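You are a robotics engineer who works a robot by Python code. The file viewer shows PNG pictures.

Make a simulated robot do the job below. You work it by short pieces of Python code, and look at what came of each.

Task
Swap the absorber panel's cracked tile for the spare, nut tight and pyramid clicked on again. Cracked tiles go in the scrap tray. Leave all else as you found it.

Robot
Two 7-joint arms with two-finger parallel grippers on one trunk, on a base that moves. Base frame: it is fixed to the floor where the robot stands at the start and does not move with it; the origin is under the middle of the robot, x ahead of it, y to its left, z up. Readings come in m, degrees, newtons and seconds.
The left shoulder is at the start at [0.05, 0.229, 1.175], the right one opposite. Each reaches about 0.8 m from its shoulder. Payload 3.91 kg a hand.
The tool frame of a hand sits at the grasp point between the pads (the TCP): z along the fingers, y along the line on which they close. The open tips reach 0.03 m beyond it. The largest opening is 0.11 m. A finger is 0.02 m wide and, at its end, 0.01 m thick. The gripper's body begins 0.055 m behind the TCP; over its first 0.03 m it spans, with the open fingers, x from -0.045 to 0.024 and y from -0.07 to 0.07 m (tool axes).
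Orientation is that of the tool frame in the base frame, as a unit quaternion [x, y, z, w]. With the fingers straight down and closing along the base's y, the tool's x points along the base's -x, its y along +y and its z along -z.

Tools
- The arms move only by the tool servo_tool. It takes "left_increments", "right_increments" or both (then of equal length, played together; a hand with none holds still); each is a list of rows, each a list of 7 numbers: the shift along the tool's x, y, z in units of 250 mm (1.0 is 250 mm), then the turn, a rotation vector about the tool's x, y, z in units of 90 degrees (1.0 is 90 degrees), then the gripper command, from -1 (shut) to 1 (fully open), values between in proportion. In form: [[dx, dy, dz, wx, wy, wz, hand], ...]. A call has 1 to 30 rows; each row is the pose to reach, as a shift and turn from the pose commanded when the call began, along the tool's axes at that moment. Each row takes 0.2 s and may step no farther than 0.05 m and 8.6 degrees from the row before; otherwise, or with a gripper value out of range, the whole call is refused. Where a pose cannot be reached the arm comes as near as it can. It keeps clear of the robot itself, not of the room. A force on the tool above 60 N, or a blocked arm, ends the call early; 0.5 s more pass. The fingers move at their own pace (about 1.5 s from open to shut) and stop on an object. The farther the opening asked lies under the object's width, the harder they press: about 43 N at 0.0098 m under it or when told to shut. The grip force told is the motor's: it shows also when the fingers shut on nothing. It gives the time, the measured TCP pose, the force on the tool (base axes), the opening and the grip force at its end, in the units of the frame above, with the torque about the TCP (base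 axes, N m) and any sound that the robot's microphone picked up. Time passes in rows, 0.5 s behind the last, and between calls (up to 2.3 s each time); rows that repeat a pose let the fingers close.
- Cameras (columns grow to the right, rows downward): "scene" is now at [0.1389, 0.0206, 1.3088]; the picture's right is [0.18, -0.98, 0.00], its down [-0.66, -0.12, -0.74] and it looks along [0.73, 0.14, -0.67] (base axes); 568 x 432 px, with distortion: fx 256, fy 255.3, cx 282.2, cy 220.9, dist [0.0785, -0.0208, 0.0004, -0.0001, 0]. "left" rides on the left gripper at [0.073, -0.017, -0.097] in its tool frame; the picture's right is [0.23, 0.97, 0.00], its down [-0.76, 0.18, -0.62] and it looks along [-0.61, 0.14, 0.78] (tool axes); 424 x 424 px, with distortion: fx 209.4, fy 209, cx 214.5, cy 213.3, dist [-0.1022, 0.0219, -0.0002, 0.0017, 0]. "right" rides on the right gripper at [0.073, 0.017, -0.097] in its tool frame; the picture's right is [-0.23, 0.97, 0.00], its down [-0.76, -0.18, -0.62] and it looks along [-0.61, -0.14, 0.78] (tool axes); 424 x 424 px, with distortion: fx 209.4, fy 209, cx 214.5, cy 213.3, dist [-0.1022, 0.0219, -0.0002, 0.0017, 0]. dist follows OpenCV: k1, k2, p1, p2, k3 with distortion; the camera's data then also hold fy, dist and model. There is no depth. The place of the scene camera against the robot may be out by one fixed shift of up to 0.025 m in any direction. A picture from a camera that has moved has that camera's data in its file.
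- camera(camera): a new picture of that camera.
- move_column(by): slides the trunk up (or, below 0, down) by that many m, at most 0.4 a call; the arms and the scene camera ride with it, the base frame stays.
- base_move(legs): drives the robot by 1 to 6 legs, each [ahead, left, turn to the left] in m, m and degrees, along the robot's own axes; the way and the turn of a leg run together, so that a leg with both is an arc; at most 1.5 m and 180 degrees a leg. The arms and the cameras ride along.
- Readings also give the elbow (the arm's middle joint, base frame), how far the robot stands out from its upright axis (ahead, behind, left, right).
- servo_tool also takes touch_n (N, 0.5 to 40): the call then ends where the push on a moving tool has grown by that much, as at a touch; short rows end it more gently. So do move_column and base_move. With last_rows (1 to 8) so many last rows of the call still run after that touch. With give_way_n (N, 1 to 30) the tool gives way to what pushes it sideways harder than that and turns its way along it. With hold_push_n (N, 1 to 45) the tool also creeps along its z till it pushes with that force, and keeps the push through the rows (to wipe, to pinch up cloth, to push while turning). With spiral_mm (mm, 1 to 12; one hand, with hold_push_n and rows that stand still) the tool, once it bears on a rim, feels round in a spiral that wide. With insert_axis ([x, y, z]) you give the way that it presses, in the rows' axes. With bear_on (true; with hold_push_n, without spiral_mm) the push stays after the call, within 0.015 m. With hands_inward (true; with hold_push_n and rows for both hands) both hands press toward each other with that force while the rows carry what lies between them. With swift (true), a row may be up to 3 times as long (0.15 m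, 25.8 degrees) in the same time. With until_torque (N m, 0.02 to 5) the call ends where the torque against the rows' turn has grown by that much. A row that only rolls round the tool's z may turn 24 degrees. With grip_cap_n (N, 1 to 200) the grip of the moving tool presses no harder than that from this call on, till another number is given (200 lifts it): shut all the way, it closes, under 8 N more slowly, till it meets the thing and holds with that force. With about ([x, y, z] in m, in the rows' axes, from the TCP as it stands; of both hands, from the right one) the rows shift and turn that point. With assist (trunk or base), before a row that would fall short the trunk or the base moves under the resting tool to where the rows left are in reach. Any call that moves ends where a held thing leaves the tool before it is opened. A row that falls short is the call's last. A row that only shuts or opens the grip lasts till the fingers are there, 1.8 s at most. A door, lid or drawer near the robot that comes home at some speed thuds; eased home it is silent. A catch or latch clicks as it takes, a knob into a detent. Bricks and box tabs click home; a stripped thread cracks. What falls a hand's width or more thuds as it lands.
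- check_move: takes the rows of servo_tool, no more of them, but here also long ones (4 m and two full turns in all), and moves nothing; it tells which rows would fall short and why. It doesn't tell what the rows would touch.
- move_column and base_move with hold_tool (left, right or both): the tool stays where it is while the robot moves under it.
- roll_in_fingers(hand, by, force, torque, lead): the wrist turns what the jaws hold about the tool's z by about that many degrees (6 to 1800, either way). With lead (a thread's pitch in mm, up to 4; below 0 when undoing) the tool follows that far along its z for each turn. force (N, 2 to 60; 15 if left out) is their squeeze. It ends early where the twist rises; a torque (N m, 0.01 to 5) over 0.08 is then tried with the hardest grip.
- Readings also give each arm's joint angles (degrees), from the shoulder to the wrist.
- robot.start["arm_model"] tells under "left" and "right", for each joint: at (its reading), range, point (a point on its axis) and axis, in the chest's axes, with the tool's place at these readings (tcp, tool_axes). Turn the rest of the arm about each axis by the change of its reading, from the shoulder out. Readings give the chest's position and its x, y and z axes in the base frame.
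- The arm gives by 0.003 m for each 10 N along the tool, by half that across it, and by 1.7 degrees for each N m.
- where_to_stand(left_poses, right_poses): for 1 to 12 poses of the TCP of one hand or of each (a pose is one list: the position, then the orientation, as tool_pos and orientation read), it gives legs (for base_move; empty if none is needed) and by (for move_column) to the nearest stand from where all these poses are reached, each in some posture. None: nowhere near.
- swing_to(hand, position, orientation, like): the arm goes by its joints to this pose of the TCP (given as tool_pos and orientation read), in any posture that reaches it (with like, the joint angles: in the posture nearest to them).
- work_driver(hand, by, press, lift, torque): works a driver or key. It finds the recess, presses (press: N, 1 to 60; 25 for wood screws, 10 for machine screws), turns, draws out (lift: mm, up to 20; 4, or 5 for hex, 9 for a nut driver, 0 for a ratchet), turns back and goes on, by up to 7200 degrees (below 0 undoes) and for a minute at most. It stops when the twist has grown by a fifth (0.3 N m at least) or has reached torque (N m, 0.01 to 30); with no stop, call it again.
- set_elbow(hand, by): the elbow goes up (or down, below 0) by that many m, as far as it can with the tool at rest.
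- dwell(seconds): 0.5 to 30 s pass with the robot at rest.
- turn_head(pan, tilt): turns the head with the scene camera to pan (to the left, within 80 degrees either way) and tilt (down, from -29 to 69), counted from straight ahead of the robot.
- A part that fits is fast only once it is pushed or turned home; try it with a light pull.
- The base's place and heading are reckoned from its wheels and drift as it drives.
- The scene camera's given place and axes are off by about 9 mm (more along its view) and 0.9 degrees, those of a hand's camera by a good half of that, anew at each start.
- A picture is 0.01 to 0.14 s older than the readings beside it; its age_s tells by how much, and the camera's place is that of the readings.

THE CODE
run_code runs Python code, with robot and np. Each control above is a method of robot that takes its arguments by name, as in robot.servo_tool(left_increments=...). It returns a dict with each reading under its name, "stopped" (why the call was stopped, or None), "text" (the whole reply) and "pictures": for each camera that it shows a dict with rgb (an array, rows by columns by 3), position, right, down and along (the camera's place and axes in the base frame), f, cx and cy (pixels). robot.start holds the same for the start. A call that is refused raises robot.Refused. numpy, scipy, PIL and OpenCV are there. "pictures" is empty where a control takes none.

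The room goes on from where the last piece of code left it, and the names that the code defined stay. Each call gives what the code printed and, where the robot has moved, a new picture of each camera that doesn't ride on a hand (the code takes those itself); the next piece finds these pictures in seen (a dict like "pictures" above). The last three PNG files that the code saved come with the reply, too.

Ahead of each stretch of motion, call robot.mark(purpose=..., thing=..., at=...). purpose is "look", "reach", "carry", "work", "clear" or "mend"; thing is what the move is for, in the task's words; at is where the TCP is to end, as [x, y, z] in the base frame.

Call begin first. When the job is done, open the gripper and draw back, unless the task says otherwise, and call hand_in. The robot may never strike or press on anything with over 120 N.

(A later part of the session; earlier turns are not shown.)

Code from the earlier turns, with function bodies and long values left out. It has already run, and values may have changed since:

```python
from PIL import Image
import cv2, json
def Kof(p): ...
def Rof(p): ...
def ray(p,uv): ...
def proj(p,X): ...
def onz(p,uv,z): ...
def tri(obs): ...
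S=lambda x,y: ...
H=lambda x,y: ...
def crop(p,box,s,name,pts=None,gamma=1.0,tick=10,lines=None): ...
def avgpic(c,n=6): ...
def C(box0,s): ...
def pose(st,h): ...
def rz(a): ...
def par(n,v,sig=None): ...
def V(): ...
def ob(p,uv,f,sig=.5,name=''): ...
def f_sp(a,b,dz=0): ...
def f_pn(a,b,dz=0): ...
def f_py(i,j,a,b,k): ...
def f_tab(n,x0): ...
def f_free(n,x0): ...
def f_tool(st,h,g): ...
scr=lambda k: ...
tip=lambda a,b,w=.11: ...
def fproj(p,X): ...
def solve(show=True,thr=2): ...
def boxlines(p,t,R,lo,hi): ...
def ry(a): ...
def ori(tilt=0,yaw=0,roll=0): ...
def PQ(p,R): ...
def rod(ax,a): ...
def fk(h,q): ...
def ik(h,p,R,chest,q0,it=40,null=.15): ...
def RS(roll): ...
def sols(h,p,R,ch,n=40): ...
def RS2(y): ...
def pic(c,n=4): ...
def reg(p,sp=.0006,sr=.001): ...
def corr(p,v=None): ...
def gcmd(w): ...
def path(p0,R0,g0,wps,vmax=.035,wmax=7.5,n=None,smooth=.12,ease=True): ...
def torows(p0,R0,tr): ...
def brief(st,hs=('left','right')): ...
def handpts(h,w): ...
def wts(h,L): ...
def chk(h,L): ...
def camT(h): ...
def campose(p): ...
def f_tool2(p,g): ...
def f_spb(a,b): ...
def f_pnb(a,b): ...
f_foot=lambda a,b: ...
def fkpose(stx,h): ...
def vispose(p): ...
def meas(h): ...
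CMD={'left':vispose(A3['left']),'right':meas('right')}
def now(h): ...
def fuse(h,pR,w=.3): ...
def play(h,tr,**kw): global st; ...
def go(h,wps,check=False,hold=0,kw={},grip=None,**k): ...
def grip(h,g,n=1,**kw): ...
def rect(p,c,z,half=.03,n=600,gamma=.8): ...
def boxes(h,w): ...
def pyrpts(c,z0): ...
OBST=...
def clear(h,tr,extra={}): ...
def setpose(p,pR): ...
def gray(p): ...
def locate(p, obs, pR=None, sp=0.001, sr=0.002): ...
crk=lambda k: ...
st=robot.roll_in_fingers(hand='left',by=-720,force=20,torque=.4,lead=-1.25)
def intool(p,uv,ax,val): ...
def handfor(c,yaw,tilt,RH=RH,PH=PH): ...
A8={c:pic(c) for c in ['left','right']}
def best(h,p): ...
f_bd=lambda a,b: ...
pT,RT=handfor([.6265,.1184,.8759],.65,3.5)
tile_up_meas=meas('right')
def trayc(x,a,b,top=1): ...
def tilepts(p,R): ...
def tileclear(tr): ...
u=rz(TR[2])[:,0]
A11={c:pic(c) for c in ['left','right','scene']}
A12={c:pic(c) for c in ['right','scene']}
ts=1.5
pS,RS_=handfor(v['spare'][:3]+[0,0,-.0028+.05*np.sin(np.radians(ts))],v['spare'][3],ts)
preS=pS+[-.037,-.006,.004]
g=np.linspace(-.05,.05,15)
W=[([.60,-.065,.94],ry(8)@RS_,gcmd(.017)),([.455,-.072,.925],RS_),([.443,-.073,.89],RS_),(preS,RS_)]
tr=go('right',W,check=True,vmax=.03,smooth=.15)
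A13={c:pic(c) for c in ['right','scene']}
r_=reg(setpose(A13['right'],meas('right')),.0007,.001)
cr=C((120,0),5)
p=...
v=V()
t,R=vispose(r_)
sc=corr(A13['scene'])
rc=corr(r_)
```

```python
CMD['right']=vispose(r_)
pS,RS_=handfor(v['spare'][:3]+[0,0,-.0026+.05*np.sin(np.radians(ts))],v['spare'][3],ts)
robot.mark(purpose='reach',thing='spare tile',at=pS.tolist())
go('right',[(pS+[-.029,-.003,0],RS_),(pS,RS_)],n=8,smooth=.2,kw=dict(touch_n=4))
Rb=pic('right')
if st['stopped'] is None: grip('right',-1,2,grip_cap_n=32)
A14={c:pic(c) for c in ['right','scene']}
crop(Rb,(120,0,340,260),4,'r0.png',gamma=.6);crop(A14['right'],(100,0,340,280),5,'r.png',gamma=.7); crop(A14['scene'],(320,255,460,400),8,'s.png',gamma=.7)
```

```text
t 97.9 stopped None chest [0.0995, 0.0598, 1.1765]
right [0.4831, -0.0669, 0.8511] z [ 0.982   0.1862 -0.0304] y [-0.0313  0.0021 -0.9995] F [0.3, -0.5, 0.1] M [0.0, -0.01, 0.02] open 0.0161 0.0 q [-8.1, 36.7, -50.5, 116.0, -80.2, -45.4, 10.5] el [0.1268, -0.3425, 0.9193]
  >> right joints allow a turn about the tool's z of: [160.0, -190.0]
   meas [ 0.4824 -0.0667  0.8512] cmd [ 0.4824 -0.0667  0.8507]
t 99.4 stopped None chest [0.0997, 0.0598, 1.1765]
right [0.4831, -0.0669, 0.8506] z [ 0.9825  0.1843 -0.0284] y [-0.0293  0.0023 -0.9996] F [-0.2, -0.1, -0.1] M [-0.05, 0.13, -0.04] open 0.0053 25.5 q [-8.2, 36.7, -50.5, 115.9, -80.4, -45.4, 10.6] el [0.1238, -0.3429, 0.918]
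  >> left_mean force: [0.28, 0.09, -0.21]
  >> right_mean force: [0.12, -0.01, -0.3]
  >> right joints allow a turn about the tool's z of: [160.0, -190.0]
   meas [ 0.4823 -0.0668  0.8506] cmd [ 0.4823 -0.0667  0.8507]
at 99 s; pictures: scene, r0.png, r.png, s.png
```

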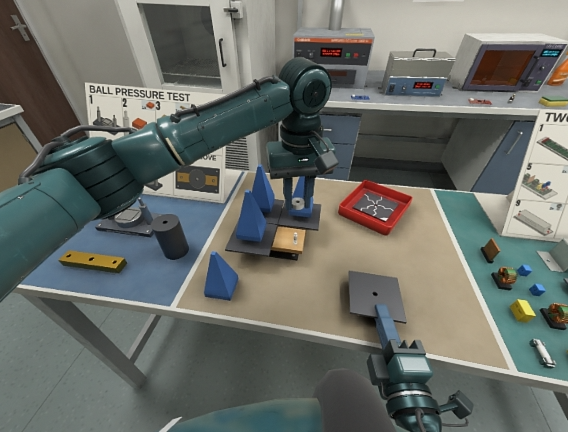

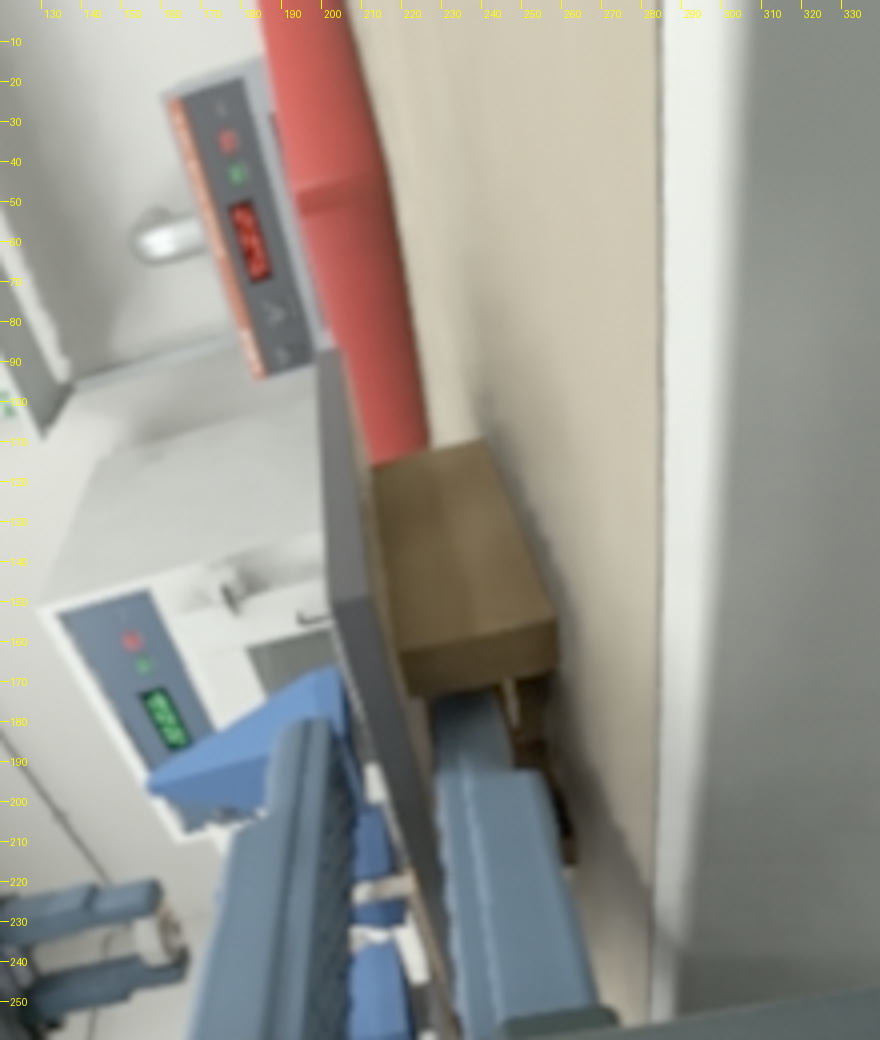

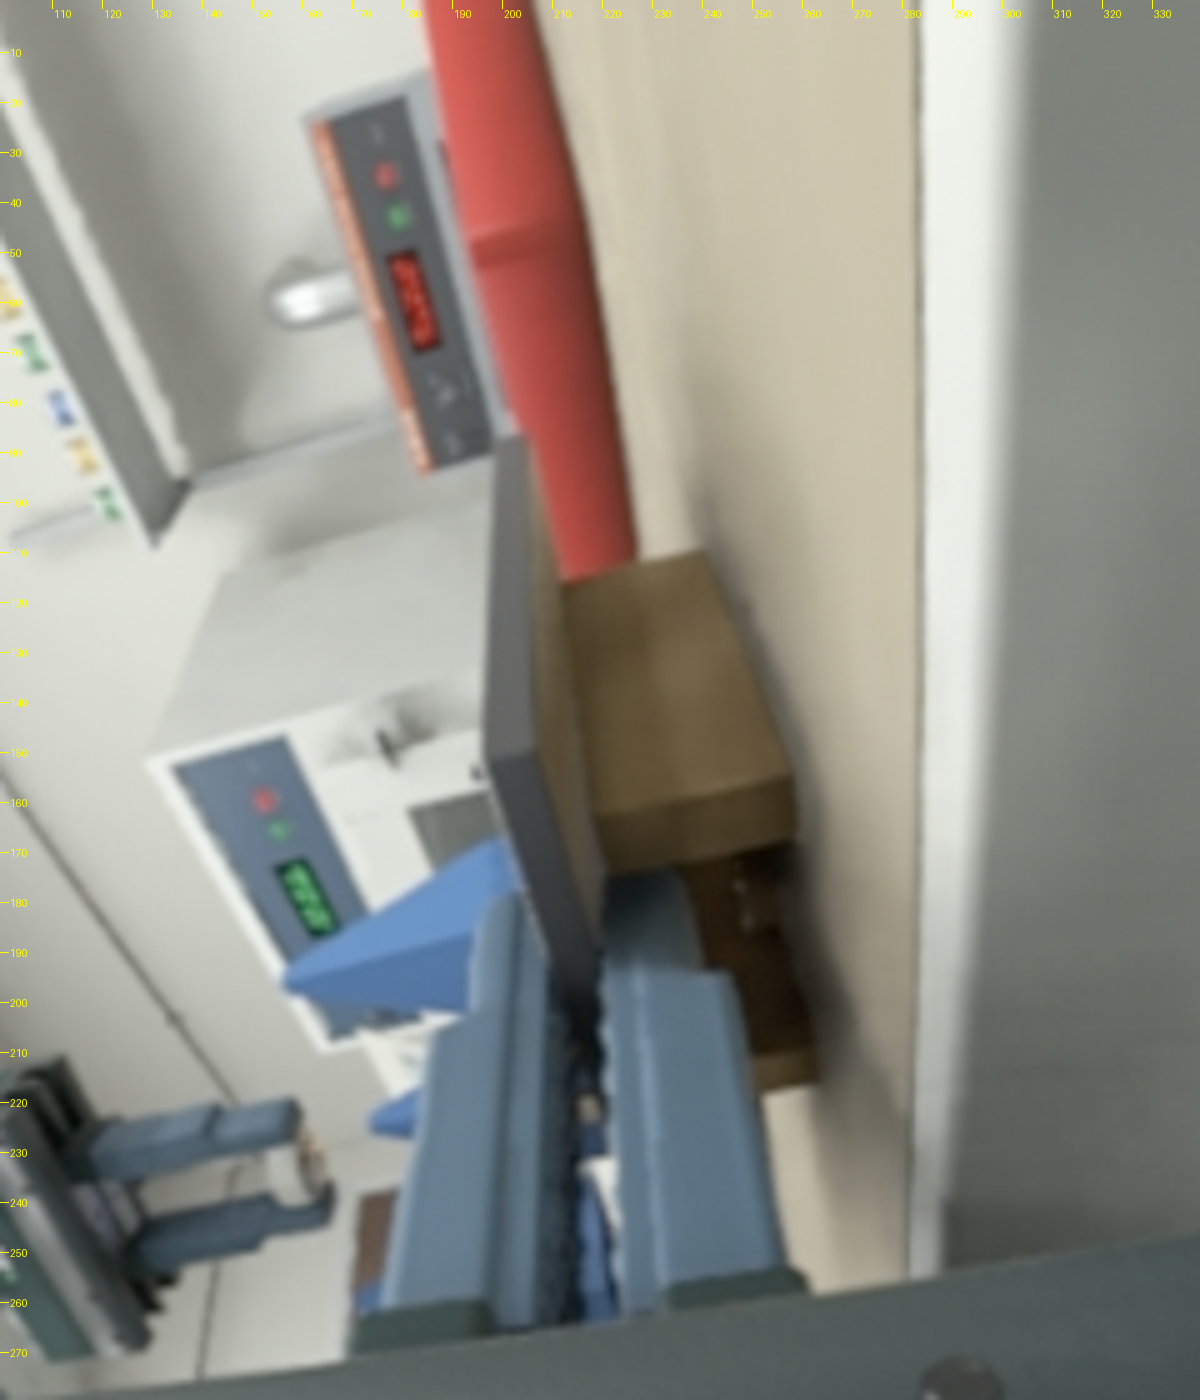

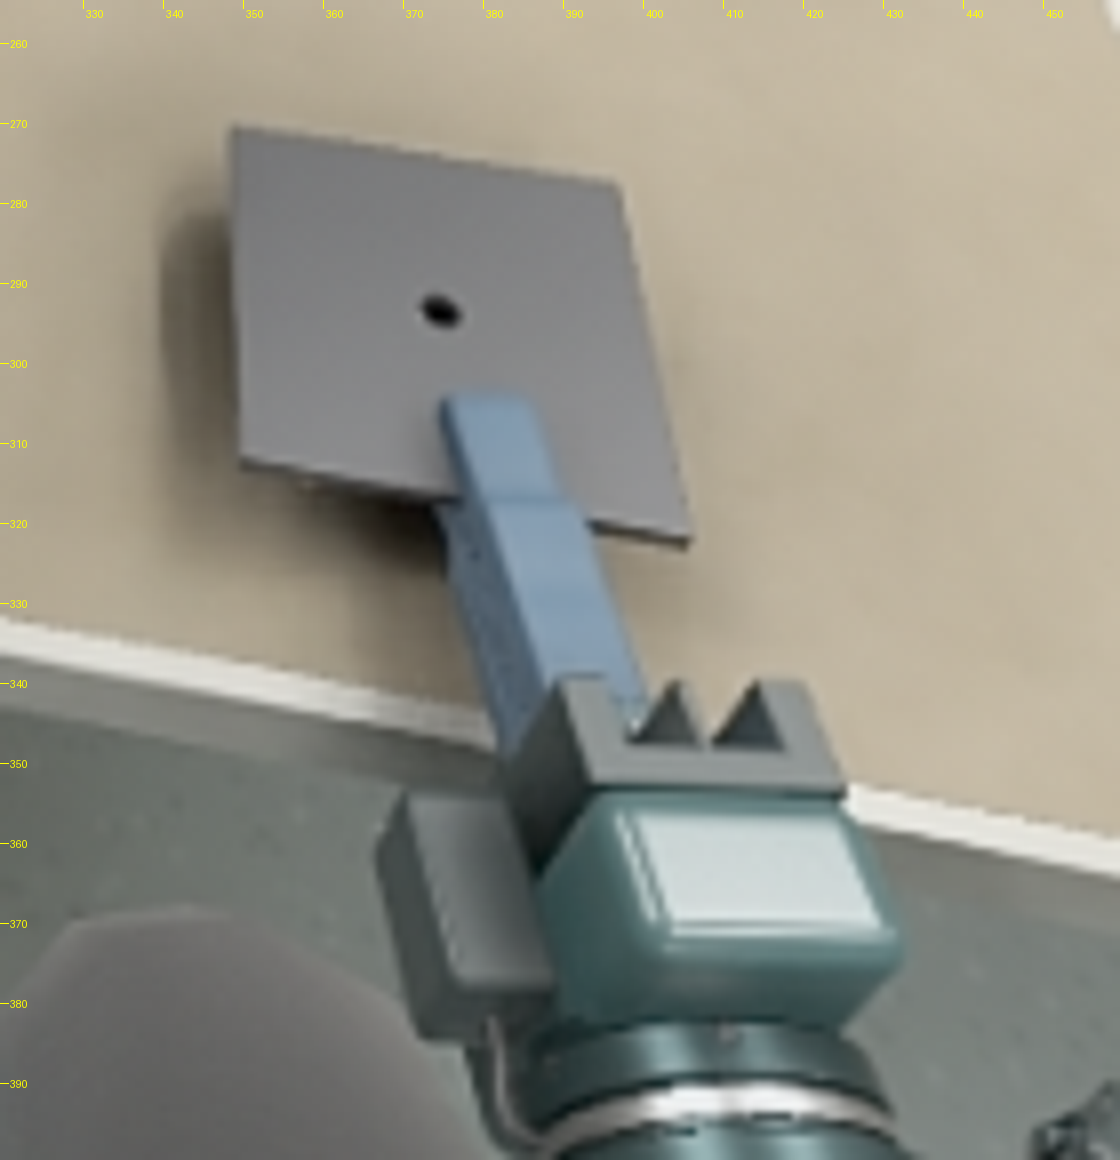

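```python
OBST.pop('spare'); p,R=now('right'); pU=np.array([.5695,.1075,.9223])
W=[(p+[0,0,.045],R),([.495,-.04,.93],RT),(pU+[-.012,-.025,.008],RT),(pU,RT)]
tr=go('right',W,check=True,vmax=.024,smooth=.18); clear('right',tr); tileclear(tr)
if robot.check_move(right_increments=torows(p,R,tr))['text'].startswith('every'):
    robot.mark(purpose='carry',thing='spare tile',at=pU.tolist())
    play('right',tr,grip_cap_n=42)
A15={c:pic(c) for c in ['left','right']}
crop(A15['left'],(100,0,350,240),5,'l.png'); crop(A15['right'],(100,0,340,280),5,'r.png',gamma=.7)
```

```text
13 every row is in reach
{'NL': (0.0693, 12, 'f+'), 'FR': (0.1008, 12, 'f+'), 'FL': (0.125, 12, 'f+'), 'park': (0.1041, 12, 'con'), 'rim': (0.2329, 6, 'f+'), 'stud': (0.029, 12, 'f+'), 'edge': (0.0153, 0, 'body')}
tile {'NL': (0.0252, 12), 'FR': (0.0252, 12), 'FL': (0.0351, 12), 'park': (0.0956, 12), 'rim': (0.1541, 0), 'stud': (0.0108, 12), 'edge': (0.0354, 0)}
t 102.6 stopped None chest [0.0997, 0.0598, 1.1764]
right [0.5685, 0.1063, 0.924] z [ 0.9817  0.1814 -0.0588] y [-0.0606  0.0045 -0.9982] F [0.4, 0.6, -3.0] M [-0.03, 0.13, 0.02] open 0.0052 42.8 q [13.3, 5.2, -57.2, 102.5, -59.0, -52.2, -21.0] el [0.23, -0.1801, 0.8751]
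  >> right joints allow a turn about the tool's z of: [20.0, -230.0]
   meas [0.569  0.1068 0.9234] cmd [0.5695 0.1075 0.9223]
at 103 s; pictures: scene, l.png, r.png
```

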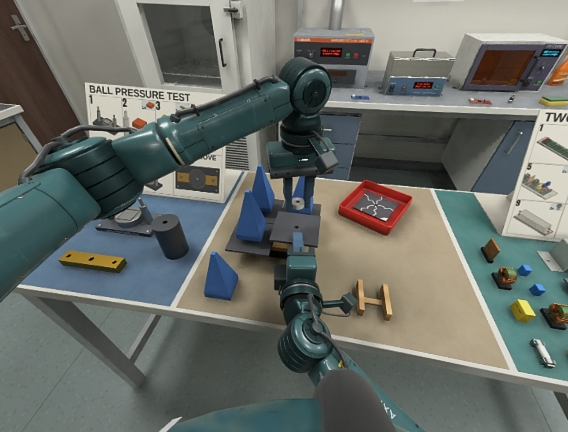

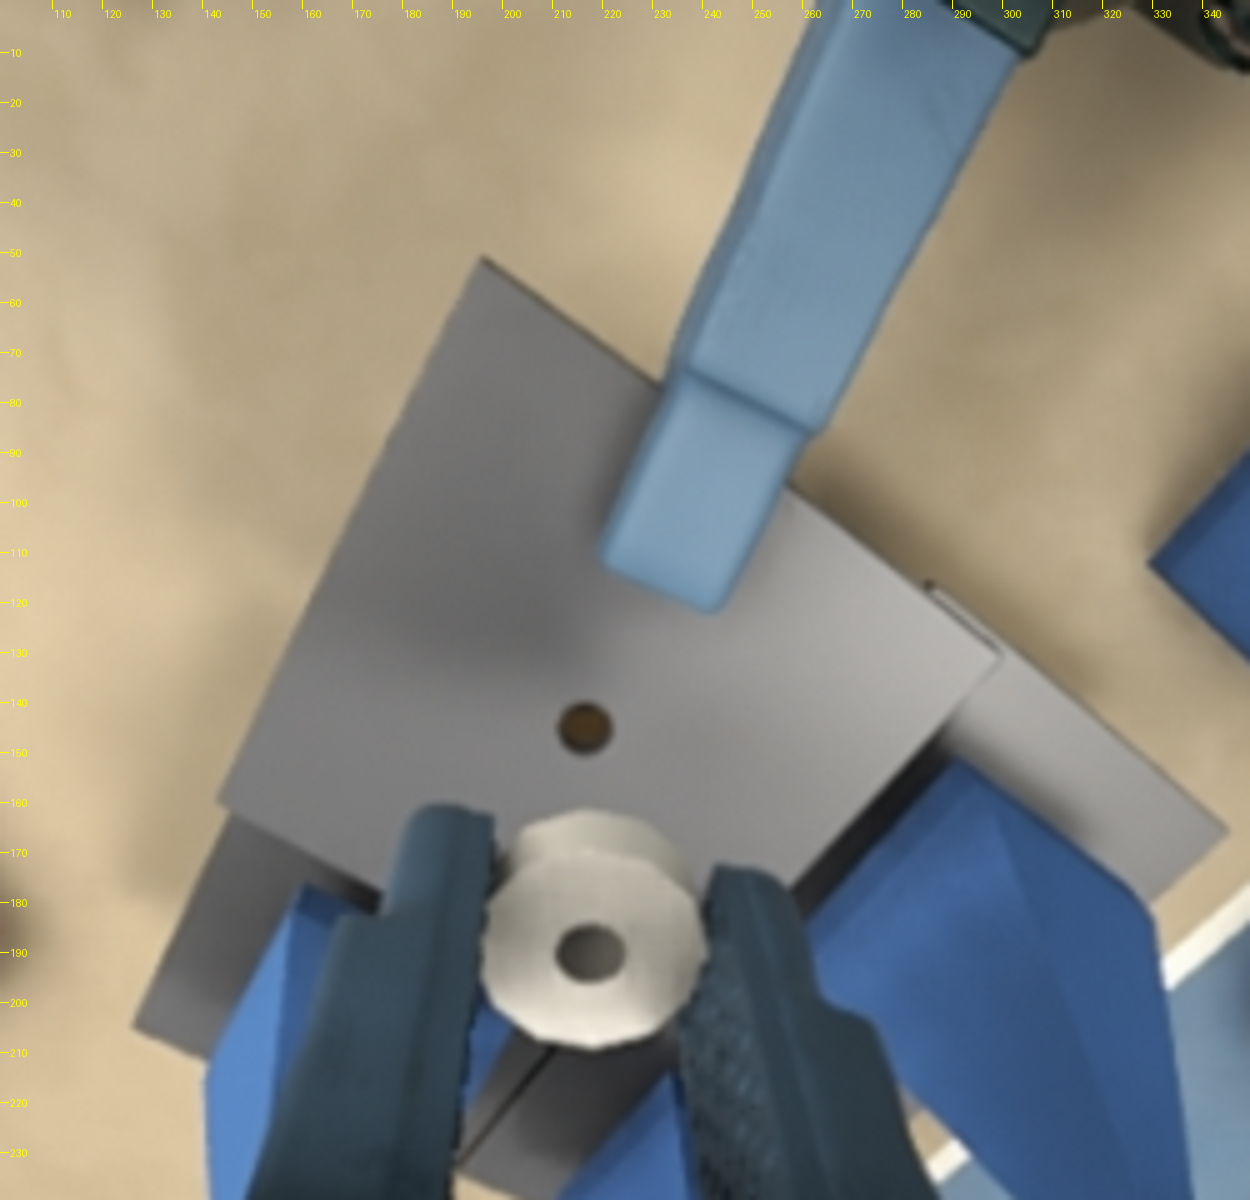

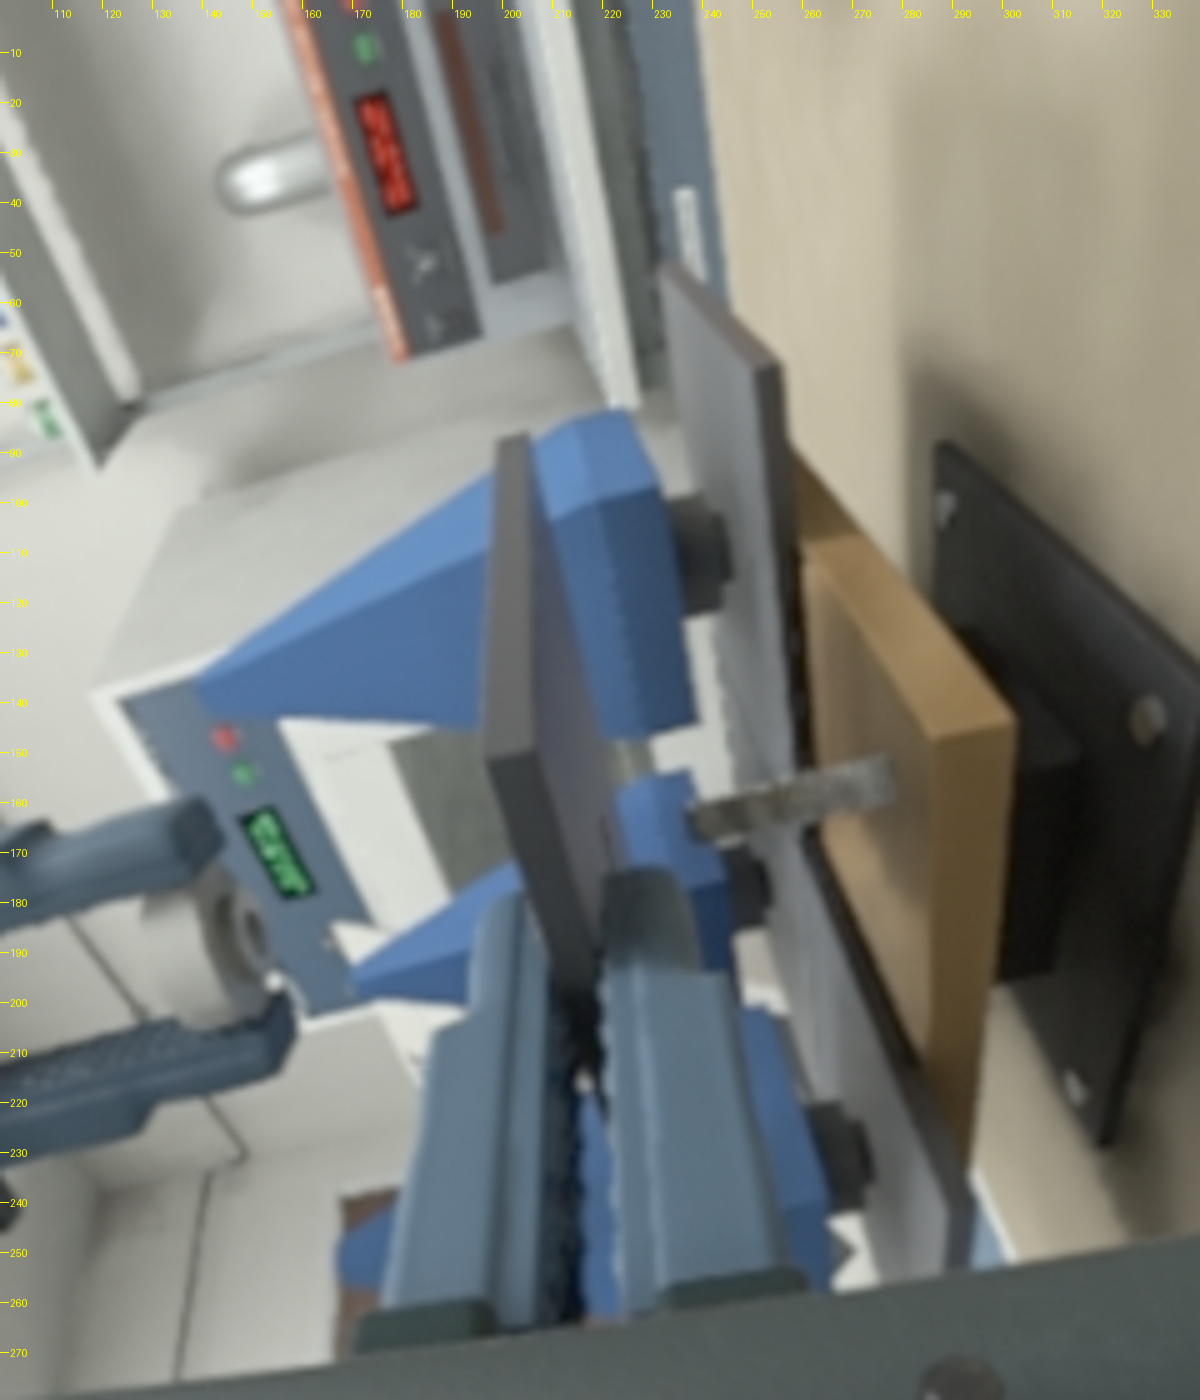

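```python
v=V(); LC=corr(A8['left']); cl=C((100,0),5)
def blob(p,uv,r=8):
    g=gray(p); u0,v0=int(round(uv[0])),int(round(uv[1])); a=g[v0-r:v0+r+1,u0-r:u0+r+1]; bg=np.median(np.r_[a[0],a[-1],a[:,0],a[:,-1]]); w=np.clip((bg-a)/(bg-a[r,r])-.15,0,.7)
    Y,X=np.mgrid[v0-r:v0+r+1,u0-r:u0+r+1]; return np.array([(w*X).sum(),(w*Y).sum()])/w.sum()
def shift(a,b,box):
    A=gray(a)[box[1]:box[3],box[0]:box[2]];B=gray(b)[box[1]:box[3],box[0]:box[2]]
    return cv2.findTransformECC(A,B,np.eye(2,3,dtype=np.float32),cv2.MOTION_TRANSLATION,(3,100,1e-6),None,1)[1][:,2]
print('left cam shift',shift(A8['left'],A15['left'],(320,90,420,200)),shift(A8['left'],A11['left'],(320,90,420,200)))
m=meas('right'); c,Rt=tilepts(*m); top=lambda a,b:c+Rt@np.array([a*.05,b*.05,.0028]); print('model',top(0,0))
hb=blob(A15['left'],cl(585,728)); print(hb,'hole',onz(LC,hb,top(0,0)[2]))
Q=[onz(LC,cl(*uv),top(*ab)[2]) for uv,ab in [((481,258),(-1,-1)),((1002,657),(-1,1)),((215,802),(1,-1))]]; print(Q,(Q[1]+Q[2])/2,np.degrees(np.arctan2(-(Q[1]-Q[0])[0],(Q[1]-Q[0])[1])),np.degrees(np.arctan2((Q[2]-Q[0])[1],(Q[2]-Q[0])[0])))
c,Rt=tilepts(*tile_up_meas); print('old hole',onz(LC,cl(593,734),top(0,0)[2]))
print('stud top',onz(LC,cl(588,692),.9046),'stud foot',onz(LC,cl(588,638),.8698))
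ring=lambda z,r=.004:[tuple(x) for x in proj(LC,[[.6265+r*np.cos(a),.1184+r*np.sin(a),z] for a in np.linspace(0,6.3,30)])]
Image.fromarray(np.hstack([np.array(crop(A11['left'],(200,115,235,160),18,None,gamma=2,lines=[ring(.9046),ring(.8698)])),np.array(crop(A15['left'],(200,115,235,160),18,None,lines=[ring(.9227,.005)]))])).save('l.png')
```

```text
left cam shift [ 0.1798 -0.0834] [ 0.1139 -0.0209]
model [0.6264 0.1175 0.9228]
[216.4636 145.2212] hole [0.6268 0.1174 0.9228]
[array([0.5776, 0.0676, 0.9256]), array([0.5769, 0.1667, 0.9261]), array([0.6769, 0.0682, 0.9195])] [0.6269 0.1175 0.9228] 0.3790773182204504 0.32205355811296354
old hole [0.6272 0.1195 0.9214]
stud top [0.6263 0.118  0.9046] stud foot [0.6265 0.1184 0.8698]
at 103 s; pictures: l.png
```

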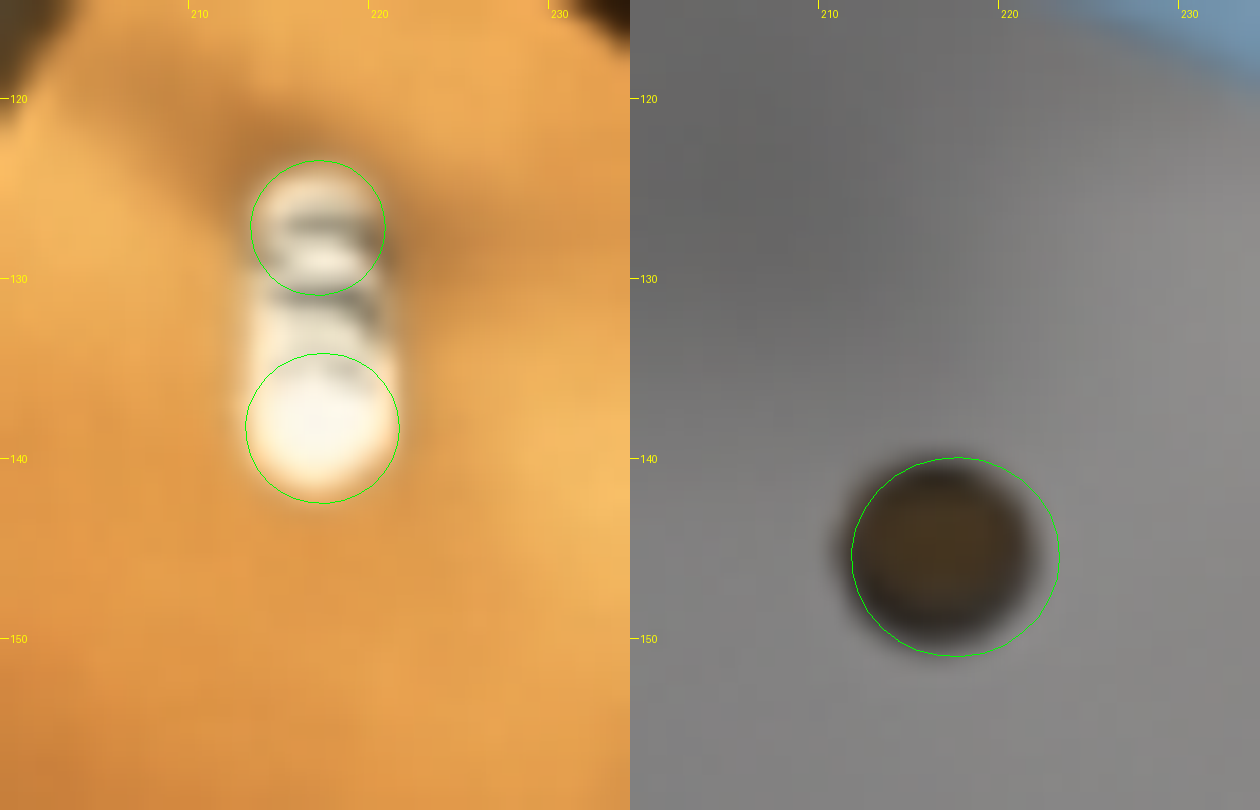

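```python
CMD['right']=meas('right'); p,R=now('right'); c,Rt=tilepts(p,R)
R2=rz(.3)@R; p2=c+rz(.3)@(p-c)+[-.0001,.0008,0]
robot.mark(purpose='carry',thing='spare tile',at=[float(p2[0]),float(p2[1]),.8795])
play('right',[(p2-[0,0,d],R2,-1) for d in [.003,.007,.010,.012,.014,.016,.019,.022]],touch_n=3)
A16={c:pic(c) for c in ['left','right']}
crop(A16['left'],(100,0,350,240),5,'l.png'); crop(A16['right'],(100,0,340,280),5,'r.png',gamma=.7)
```

```text
t 104.7 stopped None chest [0.0997, 0.0598, 1.1764]
right [0.5708, 0.1066, 0.9003] z [ 0.9816  0.1815 -0.059 ] y [-0.0605  0.0025 -0.9982] F [0.1, -0.3, -2.9] M [-0.02, 0.17, 0.01] open 0.0052 42.7 q [12.4, 5.4, -57.5, 98.9, -62.8, -50.4, -16.2] el [0.2282, -0.1821, 0.8751]
  >> right joints allow a turn about the tool's z of: [30.0, -230.0]
   meas [0.5704 0.1069 0.9007] cmd [0.5689 0.1073 0.9014]
at 105 s; pictures: scene, l.png, r.png
```

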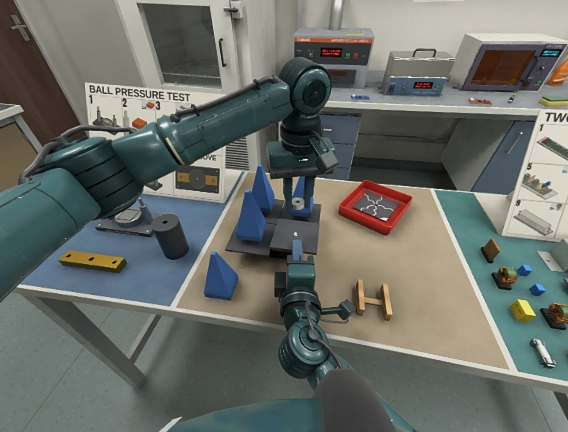

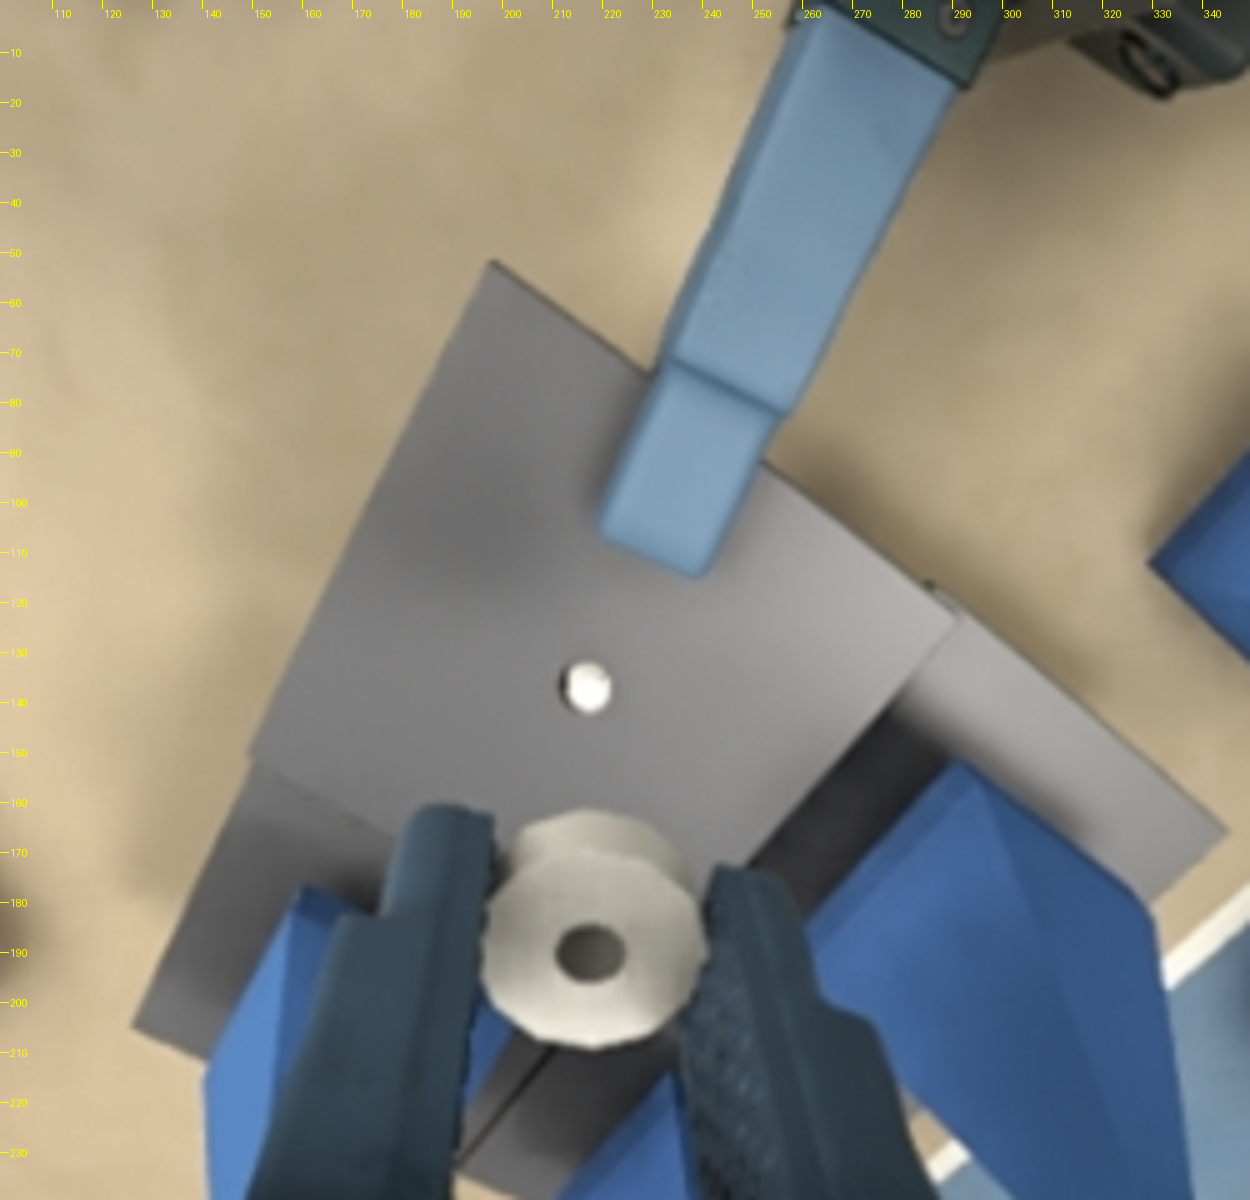

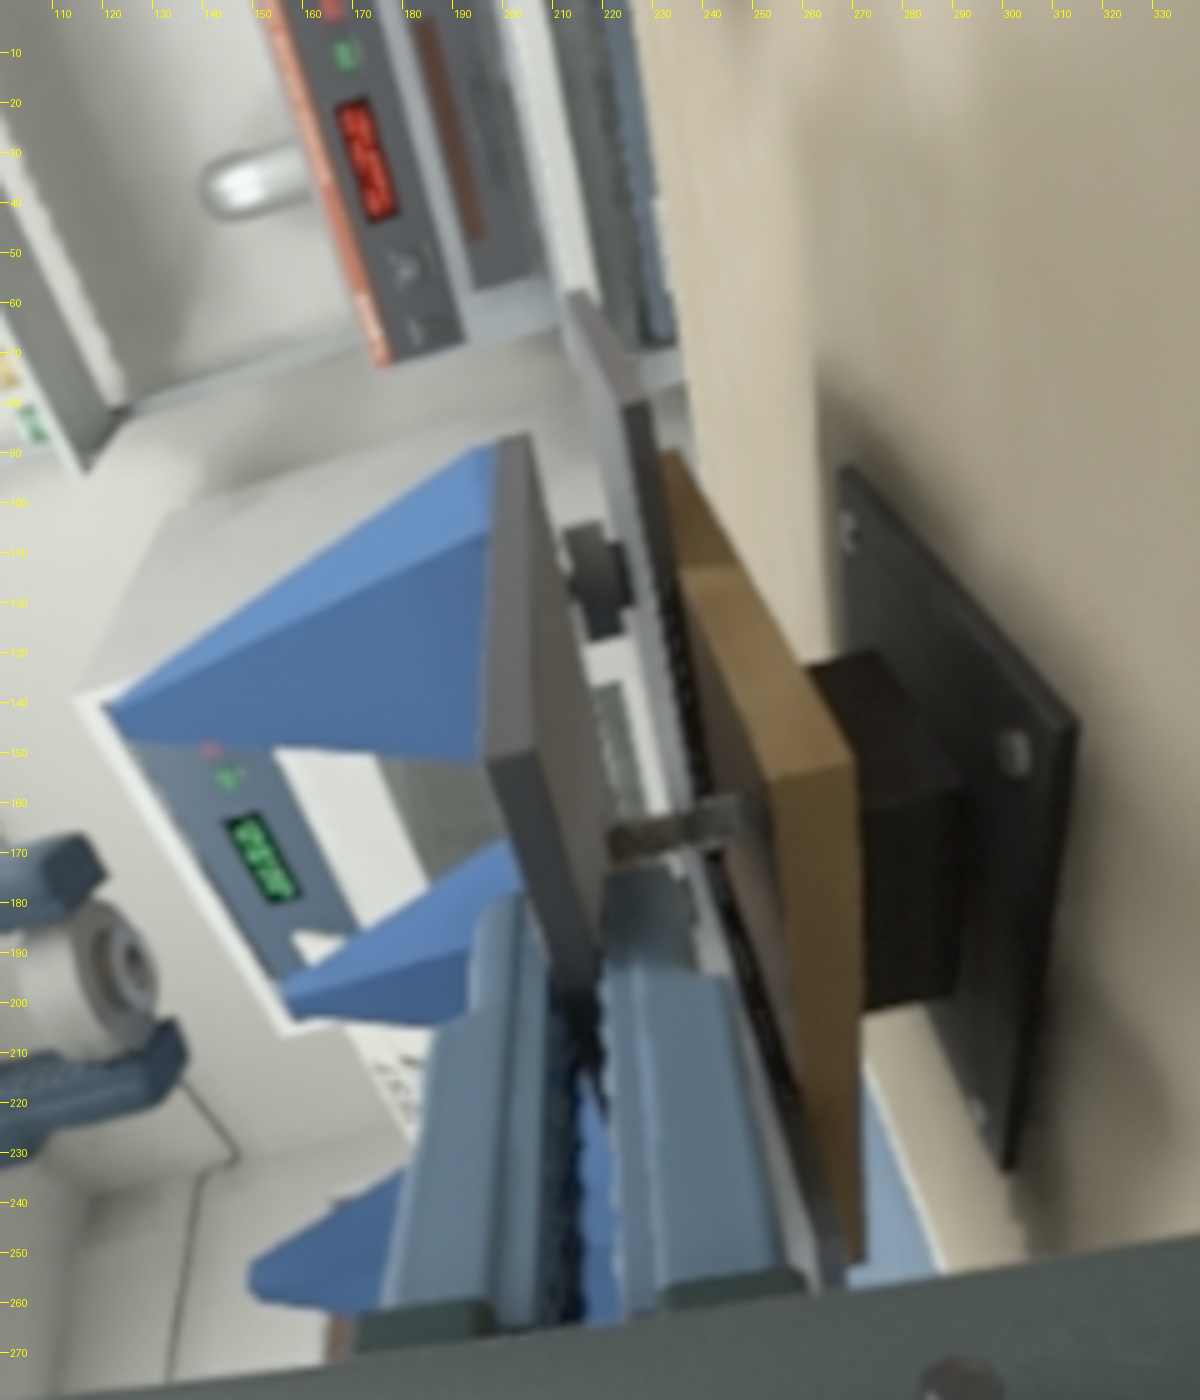

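```python
m=meas('right'); c,Rt=tilepts(*m)
Q=[onz(LC,cl(*uv),top(*ab)[2]) for uv,ab in [((491,261),(-1,-1)),((959,623),(-1,1)),((246,756),(1,-1))]]; cc=(Q[1]+Q[2])/2
yw=(np.degrees(np.arctan2(-(Q[1]-Q[0])[0],(Q[1]-Q[0])[1]))+np.degrees(np.arctan2((Q[2]-Q[0])[1],(Q[2]-Q[0])[0])))/2; print(Q,cc,yw,top(0,0))
d=np.clip(np.array([.6265,.1183])-cc[:2],-.0012,.0012); dy=float(np.clip(.65-yw,-.5,.5)); print(d,dy)
CMD['right']=m; p,R=m; R2=rz(dy)@R; p2=c+rz(dy)@(p-c)+[*d,0]
play('right',[(np.r_[p2[:2],z],R2,-1) for z in [.898,.894,.890,.887,.885,.883,.8815,.8802,.879]],touch_n=3)
A17={c:pic(c) for c in ['left','right']}
crop(A17['left'],(100,0,350,240),5,'l.png'); crop(A17['right'],(100,0,340,280),5,'r.png',gamma=.7)
```

```text
[array([0.578 , 0.0676, 0.9029]), array([0.578 , 0.1671, 0.9033]), array([0.6772, 0.0684, 0.8969])] [0.6276 0.1178 0.9001] 0.23644872012554033 [0.6279 0.1176 0.9001]
[-0.0011  0.0005] 0.4135512798744597
t 107.3 stopped stopped in row 9 (right hand): the force on the tool changed by as much as was asked; the commanded pose now lies on the row's line, as far along as the tool got chest [0.0996, 0.0598, 1.1764]
right [0.5688, 0.1071, 0.8813] z [ 0.9801  0.1933 -0.0444] y [-0.0471  0.0095 -0.9988] F [-0.4, -0.3, -1.2] M [0.11, -0.02, -0.02] open 0.0052 43.0 q [11.8, 5.9, -58.0, 95.4, -67.3, -48.4, -10.2] el [0.2234, -0.1847, 0.8727]
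  >> right joints allow a turn about the tool's z of: [30.0, -230.0]
  >> stopped in row 9 (right hand): the force on the tool changed by as much as was asked; the commanded pose now lies on the row's line, as far along as the tool got
   meas [0.5689 0.107  0.8809] cmd [0.5689 0.107  0.8809]
at 107 s; pictures: scene, l.png, r.png
```

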